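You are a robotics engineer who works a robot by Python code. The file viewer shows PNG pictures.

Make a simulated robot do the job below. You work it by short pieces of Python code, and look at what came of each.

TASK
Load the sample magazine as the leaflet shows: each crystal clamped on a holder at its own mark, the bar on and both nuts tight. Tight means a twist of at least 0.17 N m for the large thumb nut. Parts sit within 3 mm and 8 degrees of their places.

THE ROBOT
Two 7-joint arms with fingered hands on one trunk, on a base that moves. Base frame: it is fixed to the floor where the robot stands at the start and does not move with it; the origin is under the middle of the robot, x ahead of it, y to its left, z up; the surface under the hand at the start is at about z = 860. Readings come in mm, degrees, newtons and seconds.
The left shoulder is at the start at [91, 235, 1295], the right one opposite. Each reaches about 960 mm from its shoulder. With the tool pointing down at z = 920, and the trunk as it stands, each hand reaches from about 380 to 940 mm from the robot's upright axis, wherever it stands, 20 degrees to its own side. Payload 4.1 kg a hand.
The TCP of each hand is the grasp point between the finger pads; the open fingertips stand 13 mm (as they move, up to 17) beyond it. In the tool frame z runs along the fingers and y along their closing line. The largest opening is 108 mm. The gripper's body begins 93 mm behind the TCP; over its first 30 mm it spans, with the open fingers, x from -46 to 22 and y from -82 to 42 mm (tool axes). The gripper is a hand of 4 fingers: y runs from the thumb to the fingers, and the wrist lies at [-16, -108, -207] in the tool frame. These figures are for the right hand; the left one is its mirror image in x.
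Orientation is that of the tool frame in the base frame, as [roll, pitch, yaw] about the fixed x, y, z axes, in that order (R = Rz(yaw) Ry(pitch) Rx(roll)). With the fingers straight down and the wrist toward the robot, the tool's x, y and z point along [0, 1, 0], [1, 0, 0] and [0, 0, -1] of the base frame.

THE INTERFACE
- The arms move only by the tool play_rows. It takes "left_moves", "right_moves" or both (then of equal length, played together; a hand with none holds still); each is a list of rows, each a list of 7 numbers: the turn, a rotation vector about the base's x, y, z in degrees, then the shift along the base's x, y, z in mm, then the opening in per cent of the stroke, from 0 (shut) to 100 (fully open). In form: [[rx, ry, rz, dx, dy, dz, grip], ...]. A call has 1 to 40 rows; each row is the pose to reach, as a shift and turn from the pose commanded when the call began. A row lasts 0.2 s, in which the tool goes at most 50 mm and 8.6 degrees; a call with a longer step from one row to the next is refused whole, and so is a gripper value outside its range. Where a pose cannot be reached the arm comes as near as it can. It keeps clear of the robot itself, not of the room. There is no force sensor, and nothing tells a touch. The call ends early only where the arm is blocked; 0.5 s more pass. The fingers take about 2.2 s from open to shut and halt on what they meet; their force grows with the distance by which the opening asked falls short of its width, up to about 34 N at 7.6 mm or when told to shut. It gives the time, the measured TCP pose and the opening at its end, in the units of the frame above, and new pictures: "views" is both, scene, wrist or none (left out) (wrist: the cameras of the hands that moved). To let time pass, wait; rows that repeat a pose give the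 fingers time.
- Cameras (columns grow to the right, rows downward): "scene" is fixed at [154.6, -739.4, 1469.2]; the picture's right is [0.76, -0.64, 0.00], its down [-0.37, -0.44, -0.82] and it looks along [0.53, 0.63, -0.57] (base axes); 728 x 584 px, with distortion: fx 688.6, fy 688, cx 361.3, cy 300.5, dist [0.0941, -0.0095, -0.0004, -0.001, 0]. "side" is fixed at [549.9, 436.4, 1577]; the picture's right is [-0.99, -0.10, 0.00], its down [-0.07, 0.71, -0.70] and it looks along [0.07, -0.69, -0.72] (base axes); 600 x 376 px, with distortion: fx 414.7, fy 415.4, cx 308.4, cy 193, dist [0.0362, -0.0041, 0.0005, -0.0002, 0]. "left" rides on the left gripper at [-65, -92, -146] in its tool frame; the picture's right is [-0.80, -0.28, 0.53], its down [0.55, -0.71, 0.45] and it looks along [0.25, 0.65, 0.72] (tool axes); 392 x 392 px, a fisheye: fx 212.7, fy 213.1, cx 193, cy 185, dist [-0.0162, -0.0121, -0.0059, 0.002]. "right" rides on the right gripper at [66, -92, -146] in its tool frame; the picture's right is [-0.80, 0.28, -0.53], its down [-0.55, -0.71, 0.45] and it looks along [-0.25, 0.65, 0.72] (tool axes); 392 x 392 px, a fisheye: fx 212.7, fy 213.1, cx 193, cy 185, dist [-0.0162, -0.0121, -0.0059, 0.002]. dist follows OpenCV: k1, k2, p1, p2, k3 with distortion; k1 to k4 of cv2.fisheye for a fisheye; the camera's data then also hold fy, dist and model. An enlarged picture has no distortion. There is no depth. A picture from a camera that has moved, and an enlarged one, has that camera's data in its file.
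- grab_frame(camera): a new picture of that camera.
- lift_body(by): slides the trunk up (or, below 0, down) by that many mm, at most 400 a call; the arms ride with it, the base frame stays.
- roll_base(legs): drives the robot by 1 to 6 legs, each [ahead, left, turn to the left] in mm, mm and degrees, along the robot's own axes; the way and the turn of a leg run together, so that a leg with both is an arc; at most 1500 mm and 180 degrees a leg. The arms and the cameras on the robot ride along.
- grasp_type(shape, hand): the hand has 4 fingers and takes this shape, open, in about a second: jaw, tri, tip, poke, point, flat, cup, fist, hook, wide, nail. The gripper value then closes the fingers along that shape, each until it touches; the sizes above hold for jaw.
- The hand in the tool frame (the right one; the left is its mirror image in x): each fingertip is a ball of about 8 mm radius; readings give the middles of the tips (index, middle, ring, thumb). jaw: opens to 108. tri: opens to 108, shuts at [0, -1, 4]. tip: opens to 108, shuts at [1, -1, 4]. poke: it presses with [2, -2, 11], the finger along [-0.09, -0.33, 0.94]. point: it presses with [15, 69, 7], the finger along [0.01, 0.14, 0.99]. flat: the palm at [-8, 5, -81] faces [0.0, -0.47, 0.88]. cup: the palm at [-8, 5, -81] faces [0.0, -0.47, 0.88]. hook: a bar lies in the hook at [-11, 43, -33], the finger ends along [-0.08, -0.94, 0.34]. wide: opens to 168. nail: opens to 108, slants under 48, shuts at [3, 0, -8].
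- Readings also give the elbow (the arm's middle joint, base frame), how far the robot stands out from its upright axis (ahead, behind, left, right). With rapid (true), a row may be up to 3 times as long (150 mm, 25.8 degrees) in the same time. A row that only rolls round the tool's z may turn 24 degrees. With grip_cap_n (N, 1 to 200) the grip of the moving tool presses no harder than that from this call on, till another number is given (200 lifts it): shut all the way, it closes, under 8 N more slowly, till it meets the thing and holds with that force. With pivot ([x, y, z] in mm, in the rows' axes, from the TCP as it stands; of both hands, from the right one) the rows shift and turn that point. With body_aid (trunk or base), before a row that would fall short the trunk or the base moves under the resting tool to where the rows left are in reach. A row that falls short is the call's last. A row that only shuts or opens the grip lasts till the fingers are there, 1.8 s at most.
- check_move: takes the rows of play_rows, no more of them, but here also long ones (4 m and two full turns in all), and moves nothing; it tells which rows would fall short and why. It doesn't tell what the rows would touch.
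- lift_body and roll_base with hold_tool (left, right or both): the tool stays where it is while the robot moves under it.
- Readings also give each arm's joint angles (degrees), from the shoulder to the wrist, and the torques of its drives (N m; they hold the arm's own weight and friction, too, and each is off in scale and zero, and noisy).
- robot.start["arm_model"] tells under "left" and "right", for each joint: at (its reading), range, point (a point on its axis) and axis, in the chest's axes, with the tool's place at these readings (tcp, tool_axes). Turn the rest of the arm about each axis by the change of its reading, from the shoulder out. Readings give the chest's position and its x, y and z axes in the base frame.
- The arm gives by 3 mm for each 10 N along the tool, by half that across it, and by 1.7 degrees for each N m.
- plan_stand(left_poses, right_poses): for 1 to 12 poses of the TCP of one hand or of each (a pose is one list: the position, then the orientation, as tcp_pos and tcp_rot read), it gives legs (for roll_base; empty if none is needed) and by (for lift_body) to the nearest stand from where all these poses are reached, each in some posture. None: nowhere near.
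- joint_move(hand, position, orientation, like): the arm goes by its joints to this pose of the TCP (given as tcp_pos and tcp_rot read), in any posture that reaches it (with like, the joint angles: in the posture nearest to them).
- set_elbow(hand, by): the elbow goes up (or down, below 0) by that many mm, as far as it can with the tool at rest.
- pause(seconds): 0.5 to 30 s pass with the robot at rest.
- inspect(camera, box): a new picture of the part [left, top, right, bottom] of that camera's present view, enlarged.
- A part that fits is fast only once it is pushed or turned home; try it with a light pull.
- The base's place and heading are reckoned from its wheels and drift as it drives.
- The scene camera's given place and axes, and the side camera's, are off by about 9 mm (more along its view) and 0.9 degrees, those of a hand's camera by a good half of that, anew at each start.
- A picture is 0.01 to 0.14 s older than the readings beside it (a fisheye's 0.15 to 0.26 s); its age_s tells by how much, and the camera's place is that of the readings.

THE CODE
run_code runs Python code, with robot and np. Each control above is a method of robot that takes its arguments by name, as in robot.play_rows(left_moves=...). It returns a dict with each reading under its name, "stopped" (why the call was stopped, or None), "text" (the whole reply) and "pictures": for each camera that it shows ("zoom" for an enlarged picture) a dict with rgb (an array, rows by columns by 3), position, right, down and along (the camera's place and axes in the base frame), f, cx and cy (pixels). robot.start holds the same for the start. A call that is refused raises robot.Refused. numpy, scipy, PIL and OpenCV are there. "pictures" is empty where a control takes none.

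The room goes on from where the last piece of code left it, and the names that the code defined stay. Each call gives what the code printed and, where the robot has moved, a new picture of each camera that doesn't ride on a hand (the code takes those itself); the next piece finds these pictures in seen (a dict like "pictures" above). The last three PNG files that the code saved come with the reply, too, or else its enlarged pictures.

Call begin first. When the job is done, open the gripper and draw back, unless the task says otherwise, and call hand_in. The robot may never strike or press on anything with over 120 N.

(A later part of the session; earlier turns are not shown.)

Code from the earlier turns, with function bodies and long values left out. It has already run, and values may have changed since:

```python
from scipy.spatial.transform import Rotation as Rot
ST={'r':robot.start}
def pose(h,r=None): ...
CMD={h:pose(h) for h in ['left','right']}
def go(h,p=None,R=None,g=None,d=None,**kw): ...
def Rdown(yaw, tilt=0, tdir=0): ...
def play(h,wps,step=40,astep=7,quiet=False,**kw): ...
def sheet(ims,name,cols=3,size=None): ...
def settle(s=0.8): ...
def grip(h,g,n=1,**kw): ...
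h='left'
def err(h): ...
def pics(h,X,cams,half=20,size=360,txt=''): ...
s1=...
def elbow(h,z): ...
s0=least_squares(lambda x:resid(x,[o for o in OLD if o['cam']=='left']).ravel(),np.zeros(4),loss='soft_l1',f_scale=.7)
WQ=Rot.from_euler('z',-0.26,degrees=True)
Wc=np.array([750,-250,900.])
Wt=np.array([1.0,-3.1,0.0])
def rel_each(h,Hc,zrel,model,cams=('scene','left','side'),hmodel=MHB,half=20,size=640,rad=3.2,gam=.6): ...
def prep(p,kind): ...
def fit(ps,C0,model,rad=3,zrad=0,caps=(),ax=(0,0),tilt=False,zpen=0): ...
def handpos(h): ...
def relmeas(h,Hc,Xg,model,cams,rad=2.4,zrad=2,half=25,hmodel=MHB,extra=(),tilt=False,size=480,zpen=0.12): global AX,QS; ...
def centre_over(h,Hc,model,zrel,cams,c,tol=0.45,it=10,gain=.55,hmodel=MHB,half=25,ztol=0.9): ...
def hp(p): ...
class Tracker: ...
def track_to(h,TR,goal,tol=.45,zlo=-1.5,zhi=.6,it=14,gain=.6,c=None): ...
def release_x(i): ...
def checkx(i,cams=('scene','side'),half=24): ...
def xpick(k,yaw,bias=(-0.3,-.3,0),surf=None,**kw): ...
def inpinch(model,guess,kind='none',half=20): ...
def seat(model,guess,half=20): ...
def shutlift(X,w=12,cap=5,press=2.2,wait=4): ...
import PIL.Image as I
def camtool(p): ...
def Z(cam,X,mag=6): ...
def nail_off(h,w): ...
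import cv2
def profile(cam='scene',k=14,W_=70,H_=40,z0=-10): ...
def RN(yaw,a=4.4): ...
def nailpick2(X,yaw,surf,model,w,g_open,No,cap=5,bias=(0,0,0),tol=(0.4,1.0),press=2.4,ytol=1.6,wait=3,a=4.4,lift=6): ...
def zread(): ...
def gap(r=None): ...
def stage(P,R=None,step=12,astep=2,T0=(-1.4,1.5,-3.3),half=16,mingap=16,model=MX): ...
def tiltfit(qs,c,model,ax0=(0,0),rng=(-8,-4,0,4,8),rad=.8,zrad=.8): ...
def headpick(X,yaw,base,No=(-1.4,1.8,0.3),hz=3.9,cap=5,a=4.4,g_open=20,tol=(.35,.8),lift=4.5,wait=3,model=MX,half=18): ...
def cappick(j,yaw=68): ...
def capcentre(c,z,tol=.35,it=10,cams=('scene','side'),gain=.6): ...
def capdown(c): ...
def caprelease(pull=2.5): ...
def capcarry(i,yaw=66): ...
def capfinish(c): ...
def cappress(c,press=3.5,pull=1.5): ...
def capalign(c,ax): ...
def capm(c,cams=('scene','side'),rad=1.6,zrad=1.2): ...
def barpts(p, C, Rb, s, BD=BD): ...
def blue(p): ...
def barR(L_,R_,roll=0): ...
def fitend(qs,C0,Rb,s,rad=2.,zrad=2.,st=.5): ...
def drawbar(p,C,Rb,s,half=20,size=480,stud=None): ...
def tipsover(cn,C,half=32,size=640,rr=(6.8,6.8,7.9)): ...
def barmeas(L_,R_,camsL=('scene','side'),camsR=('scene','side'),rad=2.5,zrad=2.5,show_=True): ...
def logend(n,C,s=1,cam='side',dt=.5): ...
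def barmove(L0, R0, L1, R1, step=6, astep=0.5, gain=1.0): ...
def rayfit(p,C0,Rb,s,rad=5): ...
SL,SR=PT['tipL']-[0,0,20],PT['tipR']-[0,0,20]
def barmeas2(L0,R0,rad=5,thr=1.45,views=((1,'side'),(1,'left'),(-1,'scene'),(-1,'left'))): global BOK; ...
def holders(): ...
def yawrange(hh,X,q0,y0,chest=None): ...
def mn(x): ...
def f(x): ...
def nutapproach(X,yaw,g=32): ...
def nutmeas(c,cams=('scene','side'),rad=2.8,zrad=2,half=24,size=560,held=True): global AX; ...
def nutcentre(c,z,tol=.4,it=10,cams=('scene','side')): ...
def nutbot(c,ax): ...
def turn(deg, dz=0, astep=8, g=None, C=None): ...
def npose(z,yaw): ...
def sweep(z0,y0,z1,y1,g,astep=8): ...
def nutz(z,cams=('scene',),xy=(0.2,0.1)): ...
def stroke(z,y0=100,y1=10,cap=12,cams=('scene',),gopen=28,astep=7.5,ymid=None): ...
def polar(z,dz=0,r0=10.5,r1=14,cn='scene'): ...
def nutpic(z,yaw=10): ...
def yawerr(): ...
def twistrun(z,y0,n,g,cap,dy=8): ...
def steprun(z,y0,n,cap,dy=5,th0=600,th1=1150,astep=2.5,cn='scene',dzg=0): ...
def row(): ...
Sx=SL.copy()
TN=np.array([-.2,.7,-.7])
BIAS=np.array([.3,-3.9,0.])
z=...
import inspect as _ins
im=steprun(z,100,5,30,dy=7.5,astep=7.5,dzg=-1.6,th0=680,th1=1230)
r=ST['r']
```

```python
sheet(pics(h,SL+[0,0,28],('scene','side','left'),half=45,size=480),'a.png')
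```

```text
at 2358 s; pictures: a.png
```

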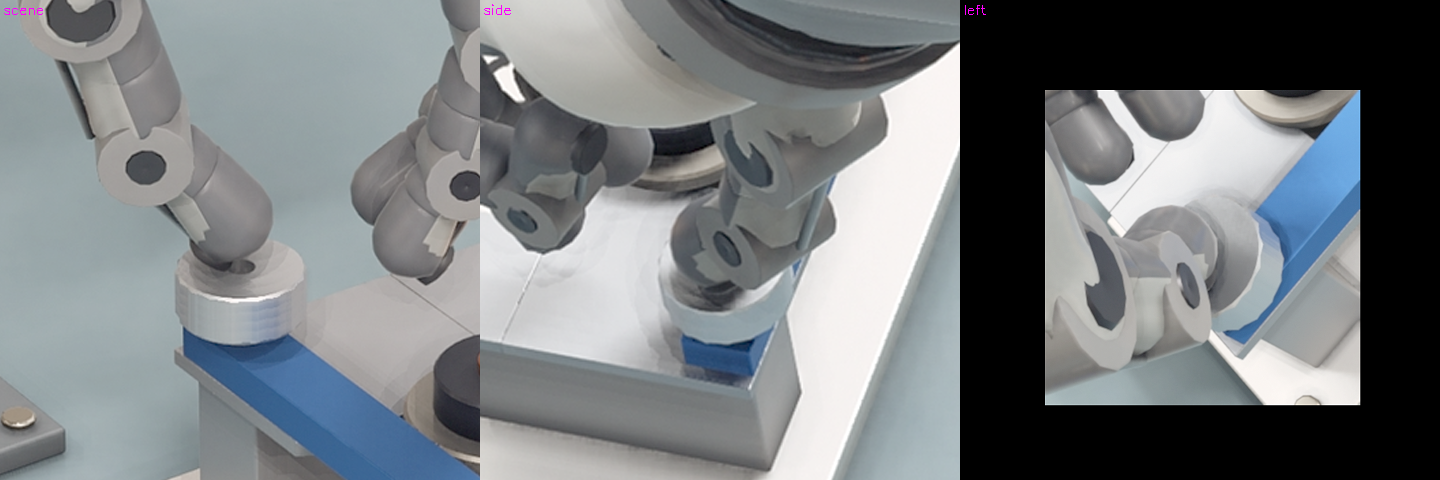

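```python
P,R=CMD[h]
play(h,[(P+[3,-1,8],R,28),(P+[5,-2,16],R,28),(P+[6,-2,26],R,28),(P+[6,-2,36],R,28)],quiet=True); r=settle(.5)
print(r[h+'_fingertips'],r[h+'_opening'],err(h))
sheet(pics(h,SL+[0,0,28],('scene','side','left'),half=45,size=480),'a.png')
```

```text
[[-9.1, 22.3, 5.1], [9.4, 23.3, 3.1], [27.1, -8.0, -60.1], [1.2, -24.3, 2.5]] 30.2 [-2.43  0.22  1.28]
at 2360 s; pictures: scene, side, a.png
```

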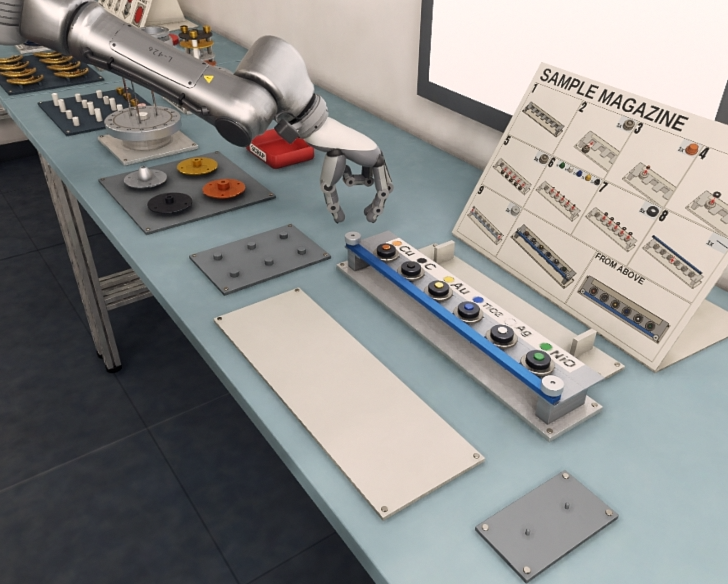

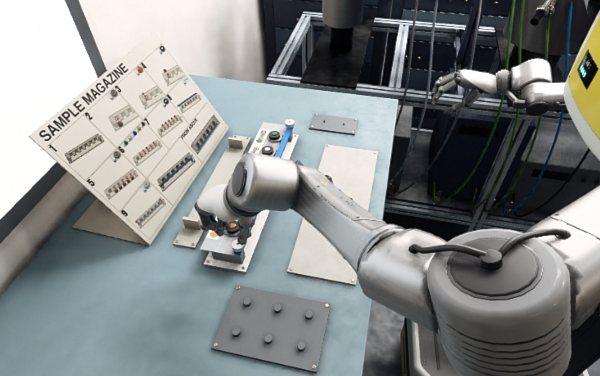

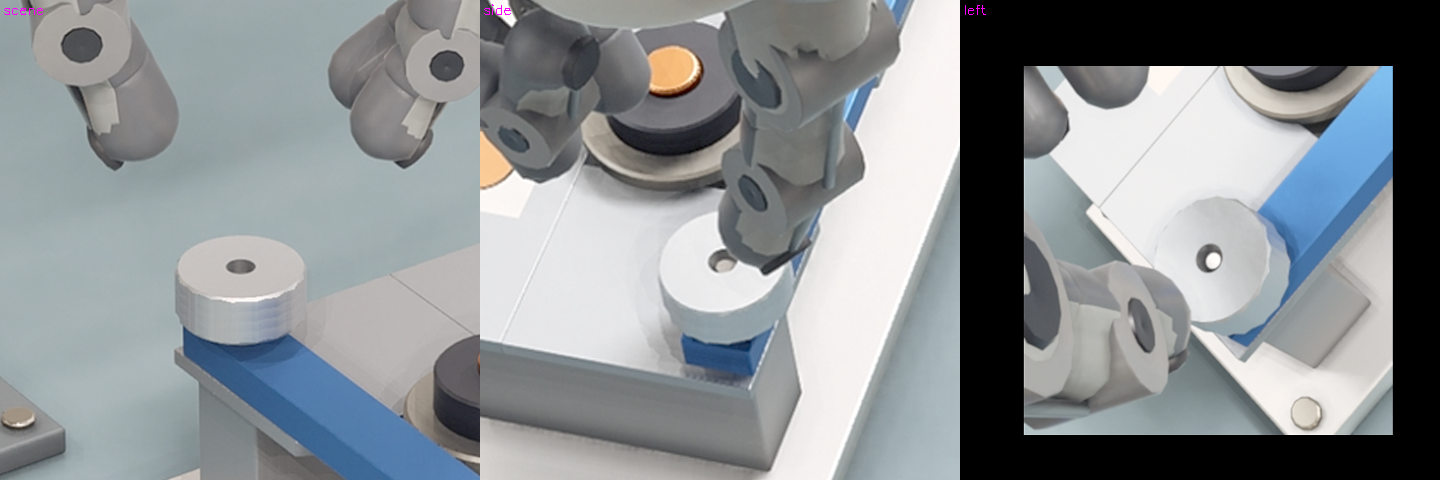

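```python
am=robot.start['arm_model']['left']
def fkJ(r):
    q=np.radians(np.array(r['left_joint angles'])-np.array(am['at']))
    R=np.eye(3); t=np.zeros(3); ax=[];pt=[]
    for i in range(7):
        a=np.array(am['axis'][i]); p=np.array(am['point'][i])
        ax.append(R@a); pt.append(R@p+t)
        Ri=Rot.from_rotvec(a/np.linalg.norm(a)*q[i]).as_matrix()
        t=t+R@(p-Ri@p); R=R@Ri
    tcp=R@np.array(am['tcp'])+t; TA=R@np.array(am['tool_axes']).T
    C=np.array(r['chest axes']).T; c=np.array(r['chest position'])
    ax=np.array(ax)@C.T; pt=np.array(pt)@C.T+c; tcp=C@tcp+c; TA=C@TA
    return tcp,TA,ax,pt
r=ST['r']; tcp,TA,ax,pt=fkJ(r); print(tcp,r['left_tcp_pos']); print(TA); print(pose(h)[1].as_matrix())
JT=np.c_[np.cross(ax,(tcp-pt))/1000,ax]; print(np.round(JT,3))
tt=np.array([settle(.5)['left_joint torques'] for k in range(12)]); sd=tt.std(0); print(tt.mean(0),sd)
W=np.diag(1/np.maximum(sd,.02)); G=np.linalg.pinv(W@JT)@W; print(np.round(G,2)); print(np.sqrt((G**2)@(sd**2)))
```

```text
[750.06 -32.04 963.23] [751.8, -32.3, 962.4]
[[ 0.46  0.89  0.  ]
 [ 0.89 -0.46 -0.  ]
 [-0.    0.01 -1.  ]]
[[ 0.46  0.89  0.  ]
 [ 0.89 -0.46 -0.  ]
 [-0.    0.   -1.  ]]
[[ 0.33 -0.2   0.63 -0.01 -0.96 -0.29]
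 [ 0.14  0.7   0.15  0.39 -0.27  0.88]
 [ 0.24 -0.19  0.46 -0.74 -0.66  0.12]
 [-0.32 -0.41  0.03 -0.33  0.2  -0.92]
 [-0.12 -0.04 -0.09 -0.51  0.79  0.35]
 [ 0.04 -0.21  0.08 -0.83 -0.34 -0.44]
 [-0.01 -0.04  0.01 -0.54  0.28  0.8 ]]
[23.15  8.16 10.74  0.37 -1.33  0.78  0.15] [0.11 0.11 0.14 0.1  0.02 0.01 0.01]
[[ 0.86 -1.77  0.16 -3.91  3.04  0.78 -3.19]
 [-0.34  1.69 -0.02  0.07  1.3   1.17 -1.84]
 [ 1.29  1.02  0.56  1.41  1.68 -1.27 -0.55]
 [ 0.15 -0.29  0.02  0.05 -0.39 -1.12 -0.03]
 [ 0.4  -0.24  0.11 -0.49  2.2  -0.46 -1.4 ]
 [-0.07 -0.05 -0.02  0.16 -0.97 -0.52  1.62]]
[0.46 0.2  0.25 0.04 0.09 0.04]
at 2366 s; pictures: scene, side
```

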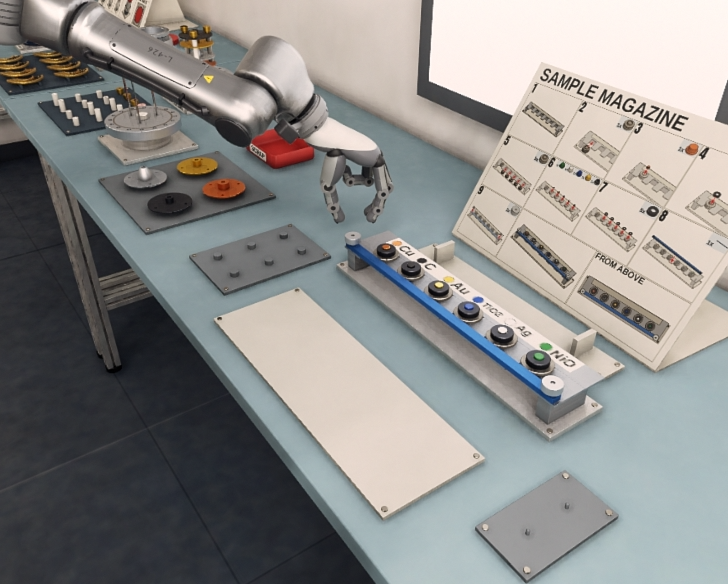

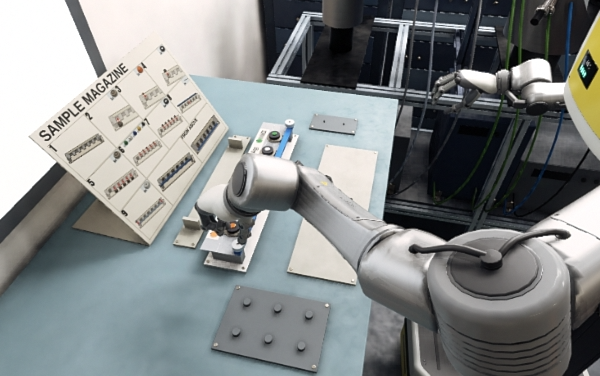

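```python
def trun(z,y0,n,cap,dy=5,dzg=-1.6,closed=True,nrd=2):
    grip(h,28); yn=np.degrees(np.arctan2(*CMD[h][1].apply([1,0,0])[[1,0]])); sweep(z+dzg,yn,z+dzg,y0,28)
    g=0 if closed else 28
    if closed: grip(h,0,grip_cap_n=cap)
    settle(.8); out=[]
    for k in range(n):
        r=sweep(z+dzg,y0-dy*k,z+dzg,y0-dy*(k+1),g,astep=7.5)
        rs=[r]+[settle(.5) for _ in range(nrd-1)]
        e=err(h); out.append(dict(r=rs[-1],tau=np.mean([x['left_joint torques'] for x in rs],0),taus=[x['left_joint torques'] for x in rs],e=e,ye=yawerr(),op=rs[-1][h+'_opening'],q=np.array(rs[-1]['left_joint angles'])))
        if closed and (np.hypot(*e[:2])>5 or out[-1]['op']<10.5): break
    grip(h,28); settle(.5)
    return out
def wrench(a,b):
    tcp,TA,ax,pt=fkJ(a['r']); c=tcp-(np.array(a['r']['left_tcp_pos'])-(Sx-BIAS))*[1,1,0]
    JT=np.c_[np.cross(ax,(c-pt))/1000,ax]; W=np.diag(1/np.array([.3,.3,.3,.3,.04,.04,.03]))
    d=a['tau']-b['tau']; w=np.linalg.pinv(W@JT)@W@d
    return w,d-JT@w
P,R=npose(z+30,62.5); go(h,P,R) if False else None
play(h,[(*npose(z+30,62.5),28)],quiet=True); sweep(z+30,62.5,z+30,85,28); elbow(h,1205)
play(h,[(*npose(z+15,85),28),(*npose(z+6,85),28)],quiet=True); settle(.5); print(err(h),ST['r'][h+'_fingertips'])
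play(h,[(*npose(z-1.6,85),28)],quiet=True); settle(.5); print(err(h))
F0=trun(z,100,5,0,closed=False); F1=trun(z,100,5,0,closed=False)
for a,b in zip(F0,F1): print(a['q'],b['q'],np.round(wrench(b,a)[0],2),round(a['ye'],2),round(b['ye'],2))
s0=polar(z-.3)
G1=trun(z,100,5,24); s1=polar(z-.3); F2=trun(z,100,5,0,closed=False)
for g,a,b in zip(G1,F1,F2): print(g['op'],g['e'],round(g['ye'],2),np.round(wrench(g,a)[0],2),np.round(wrench(g,b)[0],2),np.round(g['q']-b['q'],1))
I.fromarray(cv2.resize(np.vstack([s[10:60,680:1230] for s in (s0,s1)]),None,fx=2,fy=1.6)).save('a.png')
```

```text
elbow [405.7, 240.7, 1211.8] [58.9, 49.9, -73.9, 98.5, 37.0, -59.3, 70.1] None
[-0.98 -2.64  0.58] [[-9.1, 22.3, 5.1], [9.4, 23.3, 3.1], [27.1, -8.0, -60.1], [1.2, -24.3, 2.5]]
[-0.68 -2.44 -0.12]
[ 55.5  45.2 -72.5  94.9  30.8 -65.4  79. ] [ 55.8  45.6 -73.1  95.3  30.9 -65.2  79.3] [-0.94  0.98 -0.08 -0.19 -0.2  -0.12] 0.21 0.08
[ 56.3  46.7 -74.   95.2  32.5 -61.1  75. ] [ 56.   46.8 -73.4  95.5  32.3 -61.6  74.8] [ 0.09  0.24 -0.62 -0.1  -0.14 -0.03] 0.12 0.24
[ 56.5  47.7 -74.4  95.1  34.2 -57.3  70.4] [ 56.3  47.7 -73.8  95.4  34.  -57.9  70.1] [-2.18  0.68  0.23 -0.17 -0.35 -0.02] 0.33 0.44
[ 56.8  48.7 -74.8  95.1  36.  -53.3  65.5] [ 56.7  48.7 -74.4  95.2  36.3 -53.9  64.8] [ 0.69 -0.24 -0.87 -0.06  0.02 -0.02] 0.28 0.09
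[ 57.4  49.7 -75.6  94.9  38.9 -49.6  59.9] [ 57.9  49.8 -75.9  95.1  39.2 -50.   60.1] [-0.99 -0.35  0.09  0.11 -0.26  0.15] 0.26 0.26
Traceback (most recent call last):
  File "code228", line 24, in <module>
    s0=polar(z-.3)
  File "code205", line 3, in polar
    C=Sx+[.2,.1,z+dz]; p=Z(cn,C); th=np.radians(np.arange(0,360,.25)); rr=np.linspace(r0,r1,70)
                         ~^^^^^^
  File "code123", line 3, in Z
    if cam in('scene','side'): return corr(zat(cam,X,mag,base={'scene':SC,'side':DC}[cam]))
                                      ~~~~^^^^^^^^^^^^^^^^^^^^^^^^^^^^^^^^^^^^^^^^^^^^^^^^^
  File "code77", line 8, in corr
    q['position']=W(q['position'])
                  ~^^^^^^^^^^^^^^^
TypeError: 'numpy.ndarray' object is not callable
at 2388 s; pictures: scene, side, 5038_zoom.png
```

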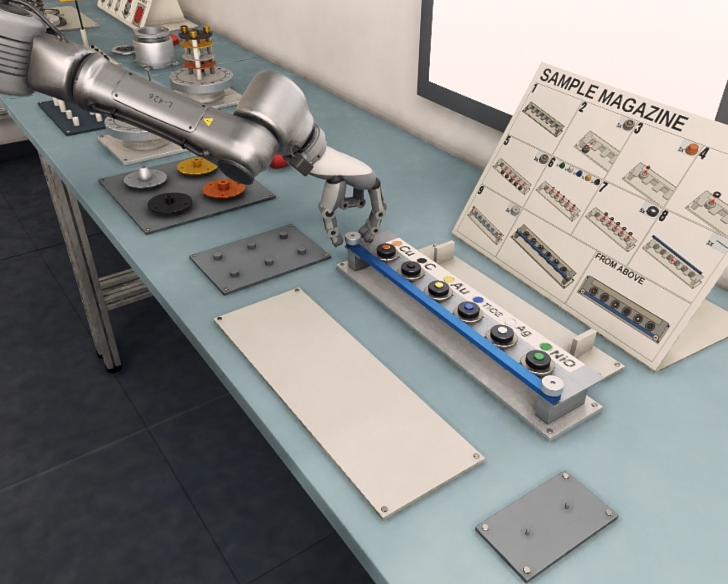

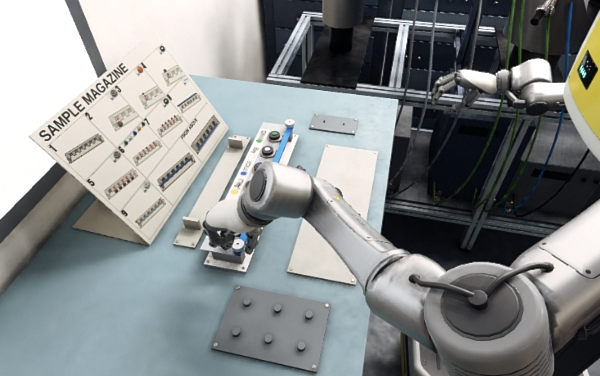

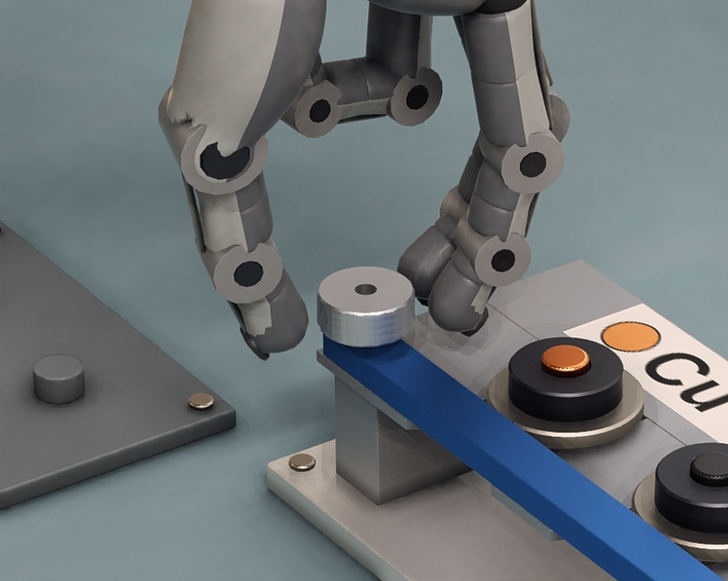

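```python
import linecache
def W(X): return WQ.apply(np.array(X,float)-Wc)+Wc+Wt
s0=polar(z-.3)
G1=trun(z,100,5,24); s1=polar(z-.3); F2=trun(z,100,5,0,closed=False)
def rep(Gs,Fs):
    for k,g in enumerate(Gs):
        ws=np.array([wrench(g,F[k])[0] for F in Fs]); print(g['op'],g['e'],'ye %.2f (free %.2f)'%(g['ye'],np.mean([F[k]['ye'] for F in Fs])),'w',np.round(ws.mean(0),2),'Tz',np.round(ws[:,5],2))
rep(G1,[F0,F1,F2])
I.fromarray(cv2.resize(np.vstack([s[10:60,680:1230] for s in (s0,s1)]),None,fx=2,fy=1.6)).save('a.png')
```

```text
14.6 [0.06 1.09 0.48] ye 0.38 (free 0.17) w [-1.96 -1.54  1.07 -0.1  -0.09 -0.02] Tz [-0.07  0.05 -0.04]
13.2 [-1.16 -0.17  0.08] ye 0.30 (free 0.11) w [ 0.76 -2.51 -0.04 -0.07  0.13 -0.15] Tz [-0.17 -0.14 -0.15]
13.8 [0.22 0.86 0.28] ye 0.39 (free 0.30) w [ 0.08 -3.96  0.34  0.16 -0.01 -0.02] Tz [-0.02  0.   -0.05]
13.2 [-0.9   0.81 -0.22] ye 0.23 (free 0.18) w [ 0.75 -3.26  0.58 -0.12  0.08 -0.3 ] Tz [-0.31 -0.29 -0.3 ]
13.7 [-0.53  1.85 -1.12] ye 0.28 (free 0.30) w [-3.23 -3.5   0.4  -0.19  0.15 -0.3 ] Tz [-0.27 -0.43 -0.21]
at 2408 s; pictures: scene, side, a.png
```

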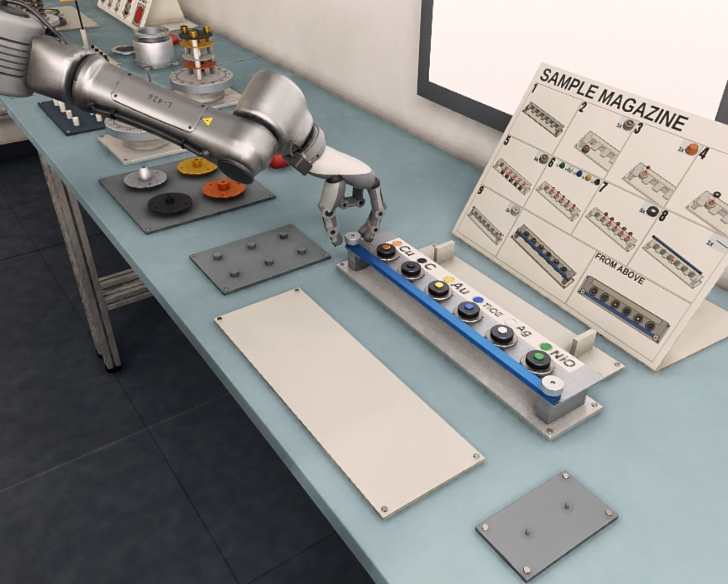

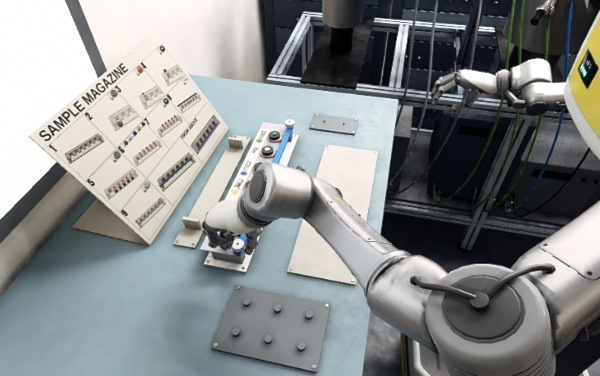

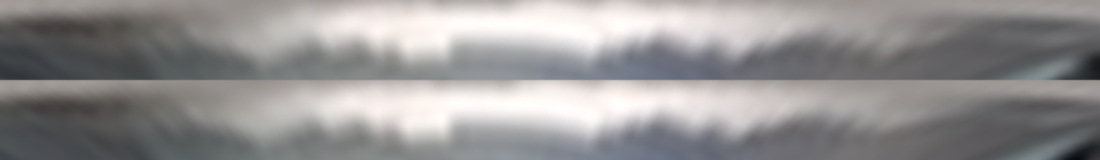

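```python
Fs=[F0,F1,F2]; Gs=[]; ss=[polar(z-.3)]
for it in range(3):
    Gk=trun(z,100,5,30); ss.append(polar(z-.3)); Gs.append(Gk); print('err open',err(h),ST['r'][h+'_opening'])
    if np.abs(err(h)).max()>5: break
    Fs.append(trun(z,100,5,0,closed=False))
for Gk in Gs: rep(Gk,Fs[2:]); print()
I.fromarray(cv2.resize(np.vstack([s[10:60,680:1230] for s in ss]),None,fx=2,fy=1.6)).save('a.png')
```

```text
err open [-1.73  1.25 -0.12] 31.1
err open [-2.04  1.49  0.18] 33.4
err open [-1.98 -0.54  0.18] 30.5
13.0 [-0.44  0.59 -0.82] ye 0.24 (free 0.32) w [ 2.6  -1.88  2.01  0.16  0.18  0.07] Tz [-0.02  0.15  0.04  0.11]
12.7 [ 0.44  0.93 -1.42] ye 0.55 (free 0.07) w [ 0.84 -3.22  0.01 -0.09 -0.06 -0.15] Tz [-0.12 -0.2  -0.11 -0.16]
14.3 [-0.48  0.66 -0.42] ye 0.32 (free 0.22) w [ 1.02 -2.92  0.83  0.03  0.13 -0.07] Tz [-0.1  -0.05 -0.05 -0.07]
13.9 [-1.9   3.61 -0.72] ye 0.42 (free 0.22) w [ 0.97 -3.61  0.62  0.01 -0.08 -0.16] Tz [-0.24 -0.17 -0.13 -0.12]
10.5 [0.47 5.65 0.58] ye 0.56 (free 0.26) w [ 0.75 -8.25  0.41  0.22  0.29  0.08] Tz [0.1  0.11 0.07 0.06]

8.0 [-2.04 11.49 -1.02] ye 0.60 (free 0.32) w [  3.42 -23.64  -0.8    0.18   0.24   0.08] Tz [-0.    0.15  0.04  0.11]

14.2 [-2.84  3.29 -1.42] ye 0.22 (free 0.32) w [ 2.82 -6.16  0.76  0.12  0.16  0.08] Tz [-0.01  0.16  0.05  0.12]
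10.6 [-3.06  3.43 -0.52] ye 0.74 (free 0.07) w [ 5.97 -5.4   0.27  0.09  0.27 -0.1 ] Tz [-0.07 -0.15 -0.06 -0.12]
11.8 [-3.28  3.86 -1.02] ye 0.48 (free 0.22) w [ 4.22 -6.76  0.38  0.1   0.06 -0.04] Tz [-0.07 -0.03 -0.02 -0.05]
at 2462 s; pictures: scene, side, a.png
```

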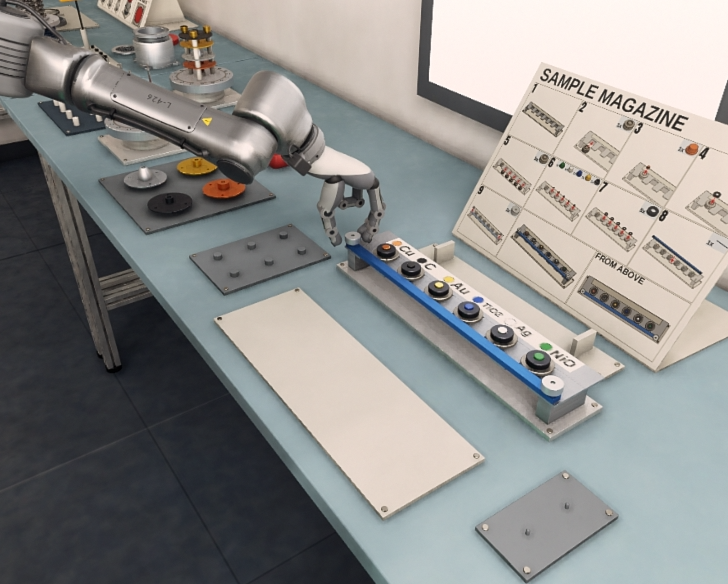

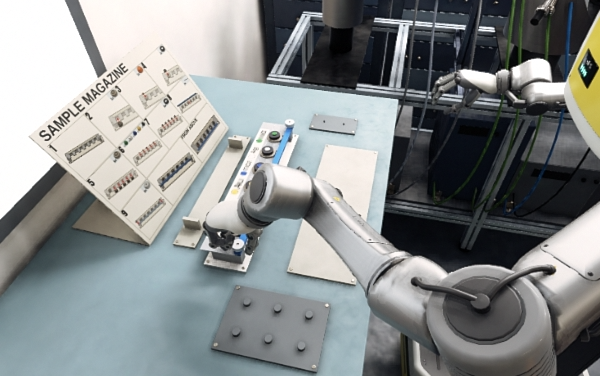

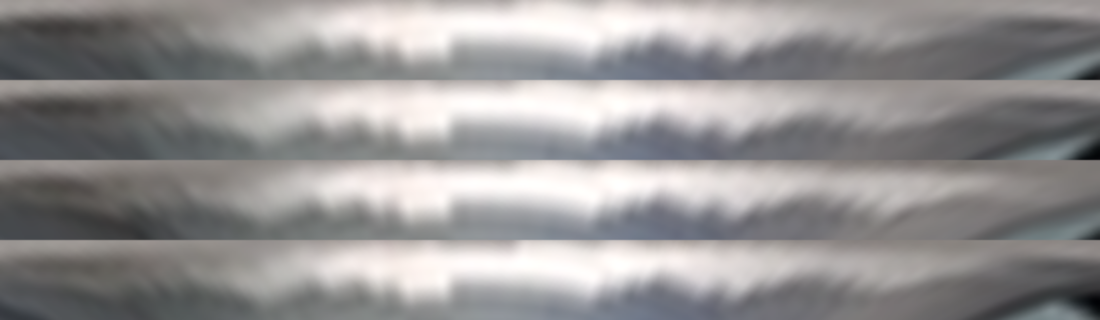

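```python
def des(z,yaw,offx=0):
    Rr=Rdown(yaw); return Sx+[0,0,z]-Rr.apply(np.array(TN)-[offx,0,0]),Rr
def trun2(z,y0,n,cap,dy=5,dzg=-1.6,closed=True,offx=0,strip=True,cn='scene'):
    grip(h,28); yn=np.degrees(np.arctan2(*CMD[h][1].apply([1,0,0])[[1,0]]))
    if abs(yn-y0-3)>1: sweep(z+dzg,yn,z+dzg,y0+3,28)
    c=-np.array(BIAS,float)*.6
    for it in range(4):
        Pd,Rr=des(z+dzg,y0,offx); play(h,[(Pd+c,Rr,28)],quiet=True); settle(.5); e=pose(h)[0]-Pd
        if np.hypot(*e[:2])<1.0 and abs(e[2])<.9: break
        c-=e*.8
    g=0 if closed else 28; st=[]
    if closed:
        st.append(polar(z-.3,cn=cn)); grip(h,0,grip_cap_n=cap); settle(.8); e=pose(h)[0]-Pd; print('closed',ST['r'][h+'_opening'],np.round(e,1),np.round(c,1)); c[:2]-=.6*e[:2]
    out=[]
    for k in range(n):
        Pd,Rr=des(z+dzg,y0-dy*(k+1),offx); r=play(h,[(Pd+c,Rr,g)],astep=8.5,quiet=True); r2=settle(.5); e=pose(h)[0]-Pd
        out.append(dict(r=r2,tau=np.mean([x['left_joint torques'] for x in (r,r2)],0),taus=[x['left_joint torques'] for x in (r,r2)],e=np.round(e,1),c=np.round(c,1),ye=yawerr(),op=r2[h+'_opening'],q=np.array(r2['left_joint angles']),tips=np.array(r2[h+'_fingertips'])[[0,1,3]],yaw=y0-dy*(k+1)))
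        if closed and strip: st.append(polar(z-.3,cn=cn))
        c[:2]-=.6*e[:2]; c[:2]=np.clip(c[:2],-9,9)
        if closed and (np.hypot(*e[:2])>5.5 or out[-1]['op']<8.5): break
    grip(h,28); settle(.5)
    if closed: st.append(polar(z-.3,cn=cn))
    return out,st
def wrench2(a,taub):
    tcp_,TA_,ax_,pt_=fkJ(a['r']); c=tcp_-(np.array(a['r']['left_tcp_pos'])-Sx)*[1,1,0]-[0,0,4]
    J_=np.c_[np.cross(ax_,(c-pt_))/1000,ax_]; w_=1/np.array([1.2,1.2,1.,1.,.06,.06,.03])
    A_=np.vstack([J_*w_[:,None],np.eye(6)[3:5]/.05]); return np.linalg.lstsq(A_,np.r_[(a['tau']-taub)*w_,0,0],rcond=None)[0]
def rep2(Gs,Fs):
    for k,g in enumerate(Gs):
        ws=np.array([wrench2(g,F[k]['tau']) for F in Fs]); print('%3.0f'%g['yaw'],g['op'],g['e'],g['c'][:2],'ye %.2f/%.2f'%(g['ye'],np.mean([F[k]['ye'] for F in Fs])),'F',np.round(ws.mean(0)[:3],1),'Tz',np.round(ws[:,5],2),g['tips'][:,:2].ravel())
def strips(st,th0=680,th1=1230,name='a.png'):
    I.fromarray(cv2.resize(np.vstack([s[10:60,th0:th1] for s in st]),None,fx=2,fy=1.2)).save(name)
FA,_=trun2(z,105,9,0,closed=False); FB,_=trun2(z,105,9,0,closed=False); rep2(FB,[FA])
GA,st=trun2(z,105,9,30,offx=-1); rep2(GA,[FA,FB]); strips(st); print(err(h))
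```

```text
100 30.5 [0.5 0.5 1.1] [0.8 0.4] ye 0.31/0.24 F [-0.3  0.  -0.2] Tz [-0.02] [ -9.   21.5  10.5  23.    0.4 -23.9]
 95 30.5 [-0.6  0.5  0.1] [0.5 0. ] ye 0.20/0.15 F [ 0.2 -0.1  0.1] Tz [-0.01] [ -9.   21.5  10.5  23.    0.4 -23.9]
 90 30.5 [-1.3  0.2 -0.4] [ 0.9 -0.2] ye 0.14/0.15 F [ 0.3 -0.  -0.7] Tz [0.] [ -9.   21.5  10.5  23.    0.4 -23.9]
 85 30.5 [2.2 0.2 0.2] [ 1.6 -0.4] ye 0.15/0.27 F [0.3 0.2 0.2] Tz [0.07] [ -9.   21.5  10.5  23.    0.4 -23.9]
 80 30.5 [-0.5 -0.5  1.5] [ 0.3 -0.5] ye 0.12/0.29 F [-0.2 -0.3 -0.3] Tz [-0.05] [ -9.   21.5  10.5  23.    0.4 -23.9]
 75 30.5 [-1.5 -0.3 -0.5] [ 0.6 -0.2] ye 0.32/0.47 F [ 0.4  0.  -0.2] Tz [-0.02] [ -9.   21.5  10.5  23.    0.4 -23.9]
 70 30.5 [1.3 1.2 1.7] [1.5 0. ] ye 0.39/0.01 F [ 1.1 -0.3 -0.7] Tz [0.02] [ -9.   21.5  10.5  23.    0.4 -23.9]
 65 30.5 [ 1.8  0.7 -0.2] [ 0.7 -0.7] ye 0.14/0.34 F [ 0.6 -0.1 -1. ] Tz [-0.] [ -9.   21.5  10.5  23.    0.4 -23.9]
 60 30.5 [ 0.3 -0.5 -0.3] [-0.3 -1.1] ye 0.09/0.39 F [ 0.6 -0.  -0.7] Tz [-0.01] [ -9.   21.5  10.5  23.    0.4 -23.9]
closed 15.0 [-1.8 -2.4  0.3] [ 0.2 -1.2  0. ]
100 14.7 [-1.4 -2.2  0.4] [1.3 0.2] ye 0.11/0.27 F [5.6 4.8 1.9] Tz [0.03 0.05] [ -9.4  11.   11.   17.4  -0.3 -16.3]
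 95 14.7 [ 0.3 -2.3 -0.9] [2.1 1.5] ye 0.16/0.17 F [6.8 6.7 1.2] Tz [-0.09 -0.08] [ -7.5  10.1  10.8  16.9   0.8 -17.9]
 90 14.0 [-0.3 -2.4 -0.8] [2.  2.9] ye 0.38/0.15 F [ 6.6 10.   1. ] Tz [-0.13 -0.13] [ -9.6   8.7  10.8  16.9   0.  -15.9]
 85 13.9 [-0.2 -5.  -0.4] [2.1 4.3] ye 0.12/0.21 F [ 6.3 13.2  2. ] Tz [-0.09 -0.16] [ -8.4   8.1   7.3  17.5  -0.3 -15. ]
 80 14.2 [-2.2 -4.9 -1.8] [2.2 7.4] ye -0.34/0.20 F [ 6.3 20.8  3.6] Tz [-0.07 -0.02] [ -6.    8.2   9.   17.    0.2 -13.4]
 75 13.9 [-2.6 -5.5 -1.1] [3.6 9. ] ye -0.29/0.39 F [11.4 24.5  3. ] Tz [-0.15 -0.14] [ -7.8   6.   11.   16.7   0.3 -12.4]
[-0.73 -0.08 -0.85]
at 2512 s; pictures: scene, side, a.png
```

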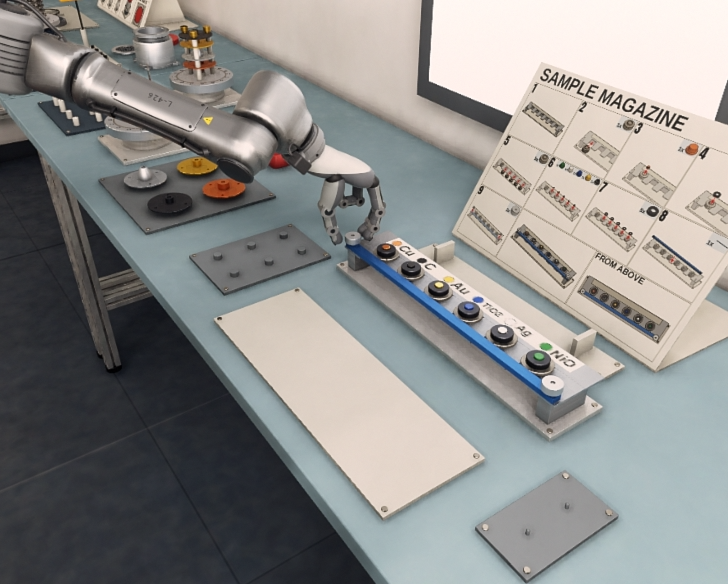

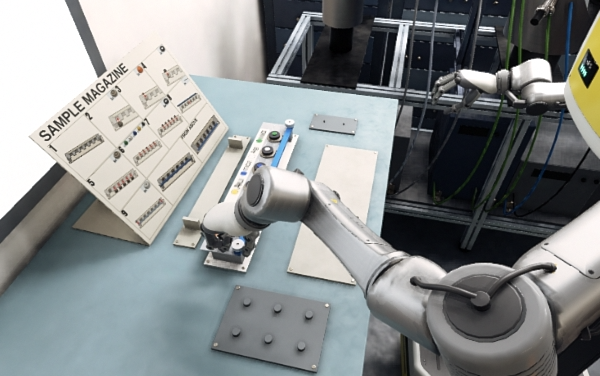

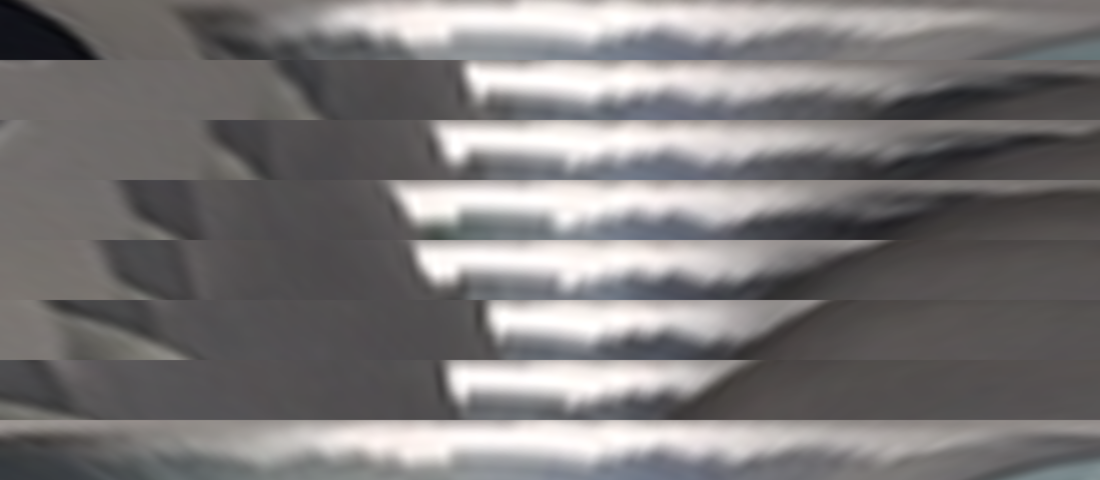

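```python
def two(Gs,Fs):
    for k,g in enumerate(Gs):
        o=[]
        for j in range(2):
            a=dict(g); a['tau']=np.array(g['taus'][j]); w=wrench2(a,np.mean([F[k]['taus'][j] for F in Fs],0)); o.append((np.round(w[:3],1),round(w[5],2)))
        print(g['op'],o,np.array(g['r'][h+'_fingertips'])[[0,1,3]].ravel())
two(GA,[FA,FB]); print(); two(G1,Fs[1:]); print()
for Gk in Gs: two(Gk,Fs[2:]); print()
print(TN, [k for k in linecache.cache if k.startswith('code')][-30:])
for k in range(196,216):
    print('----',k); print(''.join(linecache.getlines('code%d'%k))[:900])
```

```text
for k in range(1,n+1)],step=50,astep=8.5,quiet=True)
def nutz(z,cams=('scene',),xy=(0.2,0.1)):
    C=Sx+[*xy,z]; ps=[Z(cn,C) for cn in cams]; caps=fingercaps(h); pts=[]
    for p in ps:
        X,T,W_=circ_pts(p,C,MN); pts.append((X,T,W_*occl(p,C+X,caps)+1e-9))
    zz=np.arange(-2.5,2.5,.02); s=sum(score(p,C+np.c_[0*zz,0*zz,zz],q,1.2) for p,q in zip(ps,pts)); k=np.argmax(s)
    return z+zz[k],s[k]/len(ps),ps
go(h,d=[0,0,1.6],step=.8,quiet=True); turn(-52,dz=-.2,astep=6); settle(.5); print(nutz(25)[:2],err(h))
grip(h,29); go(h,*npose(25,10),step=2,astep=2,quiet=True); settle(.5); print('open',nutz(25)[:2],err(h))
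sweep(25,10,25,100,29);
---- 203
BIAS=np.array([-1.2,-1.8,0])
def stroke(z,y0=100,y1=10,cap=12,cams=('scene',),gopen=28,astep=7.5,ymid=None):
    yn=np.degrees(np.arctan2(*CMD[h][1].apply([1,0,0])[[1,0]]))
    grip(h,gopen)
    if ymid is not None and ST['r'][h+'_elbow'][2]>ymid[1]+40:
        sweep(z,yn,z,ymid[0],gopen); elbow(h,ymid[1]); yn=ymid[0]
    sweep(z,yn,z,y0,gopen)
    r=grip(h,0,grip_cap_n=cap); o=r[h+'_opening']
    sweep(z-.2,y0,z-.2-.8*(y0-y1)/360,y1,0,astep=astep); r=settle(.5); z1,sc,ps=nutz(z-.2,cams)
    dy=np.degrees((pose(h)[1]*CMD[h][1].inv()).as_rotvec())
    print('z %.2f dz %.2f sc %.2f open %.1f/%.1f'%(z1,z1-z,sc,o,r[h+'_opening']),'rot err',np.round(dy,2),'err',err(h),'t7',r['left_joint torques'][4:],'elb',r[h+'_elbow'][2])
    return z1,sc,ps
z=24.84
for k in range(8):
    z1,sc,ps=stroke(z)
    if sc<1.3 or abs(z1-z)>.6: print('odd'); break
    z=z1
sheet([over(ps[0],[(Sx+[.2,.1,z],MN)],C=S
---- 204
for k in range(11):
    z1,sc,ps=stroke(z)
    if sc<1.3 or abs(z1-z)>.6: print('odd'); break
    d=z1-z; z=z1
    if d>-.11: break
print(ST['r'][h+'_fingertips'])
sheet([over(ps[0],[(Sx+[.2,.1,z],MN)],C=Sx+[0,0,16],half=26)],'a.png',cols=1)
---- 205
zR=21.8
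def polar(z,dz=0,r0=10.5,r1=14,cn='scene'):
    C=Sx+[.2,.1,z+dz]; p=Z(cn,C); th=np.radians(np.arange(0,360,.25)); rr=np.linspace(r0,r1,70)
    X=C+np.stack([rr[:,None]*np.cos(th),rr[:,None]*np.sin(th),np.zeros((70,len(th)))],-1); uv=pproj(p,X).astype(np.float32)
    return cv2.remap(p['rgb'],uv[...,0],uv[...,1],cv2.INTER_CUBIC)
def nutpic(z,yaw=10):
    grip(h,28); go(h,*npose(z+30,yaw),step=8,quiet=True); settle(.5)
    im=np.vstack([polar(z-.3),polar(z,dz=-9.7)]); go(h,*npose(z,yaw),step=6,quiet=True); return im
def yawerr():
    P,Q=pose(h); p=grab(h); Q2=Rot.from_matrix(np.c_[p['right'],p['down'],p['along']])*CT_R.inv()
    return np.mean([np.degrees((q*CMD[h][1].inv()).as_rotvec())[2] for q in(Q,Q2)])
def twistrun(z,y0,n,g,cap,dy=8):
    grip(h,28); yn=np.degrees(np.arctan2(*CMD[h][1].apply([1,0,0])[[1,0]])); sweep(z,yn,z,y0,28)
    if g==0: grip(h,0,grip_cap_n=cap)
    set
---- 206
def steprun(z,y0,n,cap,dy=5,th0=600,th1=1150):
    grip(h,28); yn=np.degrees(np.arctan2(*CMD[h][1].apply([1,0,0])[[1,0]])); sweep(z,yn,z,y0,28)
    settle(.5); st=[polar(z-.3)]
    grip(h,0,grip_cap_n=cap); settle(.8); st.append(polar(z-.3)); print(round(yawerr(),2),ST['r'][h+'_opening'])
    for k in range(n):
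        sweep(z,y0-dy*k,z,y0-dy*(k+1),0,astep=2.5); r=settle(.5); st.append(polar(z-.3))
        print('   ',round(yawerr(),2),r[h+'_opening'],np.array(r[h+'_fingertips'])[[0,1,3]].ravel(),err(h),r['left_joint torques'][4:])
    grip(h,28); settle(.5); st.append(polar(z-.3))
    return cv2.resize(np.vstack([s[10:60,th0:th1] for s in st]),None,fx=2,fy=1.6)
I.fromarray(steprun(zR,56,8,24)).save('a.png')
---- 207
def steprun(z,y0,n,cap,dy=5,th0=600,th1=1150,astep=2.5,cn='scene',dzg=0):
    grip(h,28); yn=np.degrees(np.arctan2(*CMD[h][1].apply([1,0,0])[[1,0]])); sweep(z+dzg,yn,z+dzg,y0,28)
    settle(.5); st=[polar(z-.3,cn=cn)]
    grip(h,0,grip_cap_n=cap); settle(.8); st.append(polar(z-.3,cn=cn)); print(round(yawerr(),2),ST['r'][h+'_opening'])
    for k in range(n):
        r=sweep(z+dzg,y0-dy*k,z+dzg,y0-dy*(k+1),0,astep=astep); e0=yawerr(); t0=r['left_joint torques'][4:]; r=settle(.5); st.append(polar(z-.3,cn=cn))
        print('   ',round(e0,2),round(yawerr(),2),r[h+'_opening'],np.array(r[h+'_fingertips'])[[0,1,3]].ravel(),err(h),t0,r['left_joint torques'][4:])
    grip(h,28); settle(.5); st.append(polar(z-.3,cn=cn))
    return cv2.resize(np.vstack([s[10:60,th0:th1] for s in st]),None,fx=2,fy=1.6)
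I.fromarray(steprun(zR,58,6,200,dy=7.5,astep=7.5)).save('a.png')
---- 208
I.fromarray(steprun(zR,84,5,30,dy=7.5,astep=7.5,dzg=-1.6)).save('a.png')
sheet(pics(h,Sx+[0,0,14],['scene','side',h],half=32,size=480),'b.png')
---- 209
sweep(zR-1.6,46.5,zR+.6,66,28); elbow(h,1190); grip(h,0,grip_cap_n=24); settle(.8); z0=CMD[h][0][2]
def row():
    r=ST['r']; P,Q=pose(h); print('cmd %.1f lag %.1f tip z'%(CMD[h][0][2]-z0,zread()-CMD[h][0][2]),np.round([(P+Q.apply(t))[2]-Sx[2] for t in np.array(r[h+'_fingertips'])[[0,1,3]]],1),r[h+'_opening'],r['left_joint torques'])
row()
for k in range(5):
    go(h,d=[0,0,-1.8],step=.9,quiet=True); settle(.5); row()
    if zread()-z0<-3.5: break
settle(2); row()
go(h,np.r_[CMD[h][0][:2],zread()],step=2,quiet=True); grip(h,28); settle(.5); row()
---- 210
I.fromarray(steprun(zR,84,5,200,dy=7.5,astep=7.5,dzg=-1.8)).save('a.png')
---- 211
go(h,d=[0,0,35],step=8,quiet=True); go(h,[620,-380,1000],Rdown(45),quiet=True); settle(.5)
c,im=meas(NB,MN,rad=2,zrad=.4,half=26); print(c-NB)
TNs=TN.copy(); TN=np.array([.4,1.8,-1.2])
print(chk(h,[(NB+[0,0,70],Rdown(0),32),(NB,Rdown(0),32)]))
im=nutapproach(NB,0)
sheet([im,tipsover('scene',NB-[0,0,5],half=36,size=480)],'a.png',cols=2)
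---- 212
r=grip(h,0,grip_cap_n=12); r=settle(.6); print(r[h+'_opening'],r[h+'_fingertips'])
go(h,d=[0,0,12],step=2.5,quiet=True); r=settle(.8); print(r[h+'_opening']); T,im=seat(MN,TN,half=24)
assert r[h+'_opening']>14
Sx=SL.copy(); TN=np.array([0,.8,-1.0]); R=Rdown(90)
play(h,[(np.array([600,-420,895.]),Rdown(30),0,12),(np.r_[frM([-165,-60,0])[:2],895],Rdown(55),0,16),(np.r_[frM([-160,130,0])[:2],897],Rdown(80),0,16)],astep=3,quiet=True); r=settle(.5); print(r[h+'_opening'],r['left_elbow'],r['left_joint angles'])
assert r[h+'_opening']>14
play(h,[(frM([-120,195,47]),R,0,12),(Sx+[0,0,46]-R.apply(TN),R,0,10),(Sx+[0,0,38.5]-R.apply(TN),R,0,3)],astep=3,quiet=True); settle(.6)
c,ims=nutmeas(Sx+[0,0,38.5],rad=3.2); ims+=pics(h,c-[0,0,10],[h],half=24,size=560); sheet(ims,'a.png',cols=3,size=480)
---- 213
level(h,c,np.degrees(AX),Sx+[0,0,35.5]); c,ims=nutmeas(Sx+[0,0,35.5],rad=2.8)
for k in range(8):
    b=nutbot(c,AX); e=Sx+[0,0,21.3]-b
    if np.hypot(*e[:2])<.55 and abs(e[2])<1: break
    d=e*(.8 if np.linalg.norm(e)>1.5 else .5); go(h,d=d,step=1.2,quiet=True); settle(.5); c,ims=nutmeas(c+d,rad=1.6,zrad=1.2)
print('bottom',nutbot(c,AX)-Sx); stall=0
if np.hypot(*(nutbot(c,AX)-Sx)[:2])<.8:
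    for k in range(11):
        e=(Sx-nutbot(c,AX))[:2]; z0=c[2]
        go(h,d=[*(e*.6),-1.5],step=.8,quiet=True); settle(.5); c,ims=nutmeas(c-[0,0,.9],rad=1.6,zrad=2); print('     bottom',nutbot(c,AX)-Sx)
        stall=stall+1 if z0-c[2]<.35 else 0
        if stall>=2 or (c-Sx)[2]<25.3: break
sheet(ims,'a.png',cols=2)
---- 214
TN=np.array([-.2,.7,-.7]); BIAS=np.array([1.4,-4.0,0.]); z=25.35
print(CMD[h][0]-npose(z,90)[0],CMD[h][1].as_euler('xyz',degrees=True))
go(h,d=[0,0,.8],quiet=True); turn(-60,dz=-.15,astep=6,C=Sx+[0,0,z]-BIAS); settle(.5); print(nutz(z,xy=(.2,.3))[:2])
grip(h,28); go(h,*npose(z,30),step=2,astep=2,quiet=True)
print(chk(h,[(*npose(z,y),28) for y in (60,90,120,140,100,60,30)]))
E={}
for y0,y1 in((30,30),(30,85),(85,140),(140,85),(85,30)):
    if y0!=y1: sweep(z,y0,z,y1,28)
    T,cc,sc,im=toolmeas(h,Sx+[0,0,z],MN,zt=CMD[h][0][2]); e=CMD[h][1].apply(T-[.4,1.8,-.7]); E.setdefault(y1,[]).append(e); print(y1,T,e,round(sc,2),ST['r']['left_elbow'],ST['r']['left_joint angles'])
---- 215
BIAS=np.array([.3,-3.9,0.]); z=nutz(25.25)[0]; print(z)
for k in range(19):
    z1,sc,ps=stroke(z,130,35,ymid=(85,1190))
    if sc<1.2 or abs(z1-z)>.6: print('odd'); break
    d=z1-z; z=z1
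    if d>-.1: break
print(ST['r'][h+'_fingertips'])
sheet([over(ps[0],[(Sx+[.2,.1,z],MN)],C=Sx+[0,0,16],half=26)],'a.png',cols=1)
at 2512 s; pictures: none, as the robot has not moved
```

```python
two(GA,[FA,FB]); print(); two(G1,Fs[1:]); print()
for Gk in Gs: two(Gk,Fs[2:]); print()
```

```text
14.7 [(array([5.7, 4.7, 1.5]), np.float64(0.04)), (array([5.5, 4.8, 2.3]), np.float64(0.05))] [ -9.4  11.    4.1  11.   17.4   2.6  -0.3 -16.3   2.5]
14.7 [(array([6.6, 6.7, 0.9]), np.float64(-0.1)), (array([7.1, 6.6, 1.4]), np.float64(-0.07))] [ -7.5  10.1   3.5  10.8  16.9   3.3   0.8 -17.9   1.7]
14.0 [(array([6.8, 9.9, 0.9]), np.float64(-0.09)), (array([ 6.4, 10.2,  1.2]), np.float64(-0.17))] [ -9.6   8.7   2.6  10.8  16.9   3.3   0.  -15.9   2.2]
13.9 [(array([ 7.9, 12.3,  1.4]), np.float64(-0.13)), (array([ 4.7, 14. ,  2.7]), np.float64(-0.13))] [ -8.4   8.1   2.9   7.3  17.5   2.8  -0.3 -15.    2.7]
14.2 [(array([ 6.1, 20.8,  3.8]), np.float64(-0.06)), (array([ 6.6, 20.7,  3.4]), np.float64(-0.03))] [ -6.    8.2   3.1   9.   17.    3.4   0.2 -13.4   2.3]
13.9 [(array([11.2, 24.5,  2.8]), np.float64(-0.18)), (array([11.7, 24.4,  3.2]), np.float64(-0.11))] [ -7.8   6.    2.1  11.   16.7   3.9   0.3 -12.4   1. ]

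14.6 [(array([-0.1, -1.4,  0.4]), np.float64(0.05)), (array([-2.5, -2.7,  1.3]), np.float64(0.01))] [-10.7  14.5   4.9   9.1  11.2   2.9  -0.3 -17.    2.4]
13.2 [(array([ 1.1, -2.7, -1.1]), np.float64(-0.15)), (array([-0.6, -2.9,  0.4]), np.float64(-0.09))] [-11.7  13.4   5.1   9.   11.9   3.   -0.3 -17.    2.4]
13.8 [(array([ 0.6, -3.2,  0.5]), np.float64(-0.08)), (array([-0.5, -3. ,  0.7]), np.float64(-0.14))] [-11.7  15.4   4.4  10.9  12.    2.9  -0.3 -17.    2.4]
13.2 [(array([ 0.4, -3.7,  1.1]), np.float64(-0.19)), (array([ 0.4, -3.6, -0.1]), np.float64(-0.22))] [-10.5  15.1   5.5   8.7  11.3   2.8  -0.3 -17.    2.4]
13.7 [(array([-3.7, -4.5, -0.5]), np.float64(-0.17)), (array([-3.6, -4.3,  0.2]), np.float64(-0.17))] [ -7.3  17.3   4.8   8.7  11.3   2.8  -0.3 -17.    2.4]

13.0 [(array([ 1.1, -0.3,  3. ]), np.float64(0.03)), (array([ 1.6, -1.9,  1.8]), np.float64(-0.06))] [-10.5  14.8   5.9  11.3   9.6   3.1   0.4 -16.5   2.3]
12.7 [(array([ 1.9, -3.7, -0.7]), np.float64(-0.1)), (array([ 0.6, -3.4,  0.4]), np.float64(-0.13))] [ -9.6  15.1   5.2   9.   10.9   3.1   0.4 -16.5   2.3]
14.3 [(array([ 0.5, -2.5,  0.9]), np.float64(-0.06)), (array([ 0.1, -2.9,  0.8]), np.float64(-0.09))] [ -5.8  15.3   3.6   9.5  10.2   3.5   0.4 -16.5   2.3]
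13.9 [(array([ 1.8, -1.9,  1.1]), np.float64(-0.21)), (array([ 0.8, -5. ,  0.4]), np.float64(-0.19))] [ -9.1  17.    5.4  10.3   9.7   3.5   0.  -15.9   2.8]
10.5 [(array([-1.7, -4.7,  1.6]), np.float64(0.15)), (array([-0.2, -9.3,  0. ]), np.float64(-0.07))] [-19.5  15.4   3.9  10.2   5.3   1.1  -0.3 -13.4   1.5]

8.0 [(array([ -0.3, -22.7,   0. ]), np.float64(-0.16)), (array([  3.7, -22. ,  -0.4]), np.float64(0.06))] [ -8.4  16.    4.8  10.7  -4.6  -3.3  -1.  -10.1   0.9]

14.2 [(array([ 1.1, -4.7,  1.1]), np.float64(-0.02)), (array([ 2.4, -6.4,  0.9]), np.float64(0.03))] [ -4.   18.6   3.8   9.8   6.4   0.7  -0.5 -14.9   1.6]
10.6 [(array([ 4.2, -5.1, -0.1]), np.float64(-0.16)), (array([ 4.4, -4.6,  0.9]), np.float64(-0.14))] [-19.3  13.9   3.3  11.1   5.9   2.1  -0.3 -13.4   2.4]
11.8 [(array([ 4.5, -6.1,  0.3]), np.float64(-0.08)), (array([ 3. , -6.2,  0.9]), np.float64(-0.15))] [ -9.2  19.4   4.7   9.6   4.4   2.3  -0.1 -14.3   1.2]
at 2512 s; pictures: none, as the robot has not moved
```

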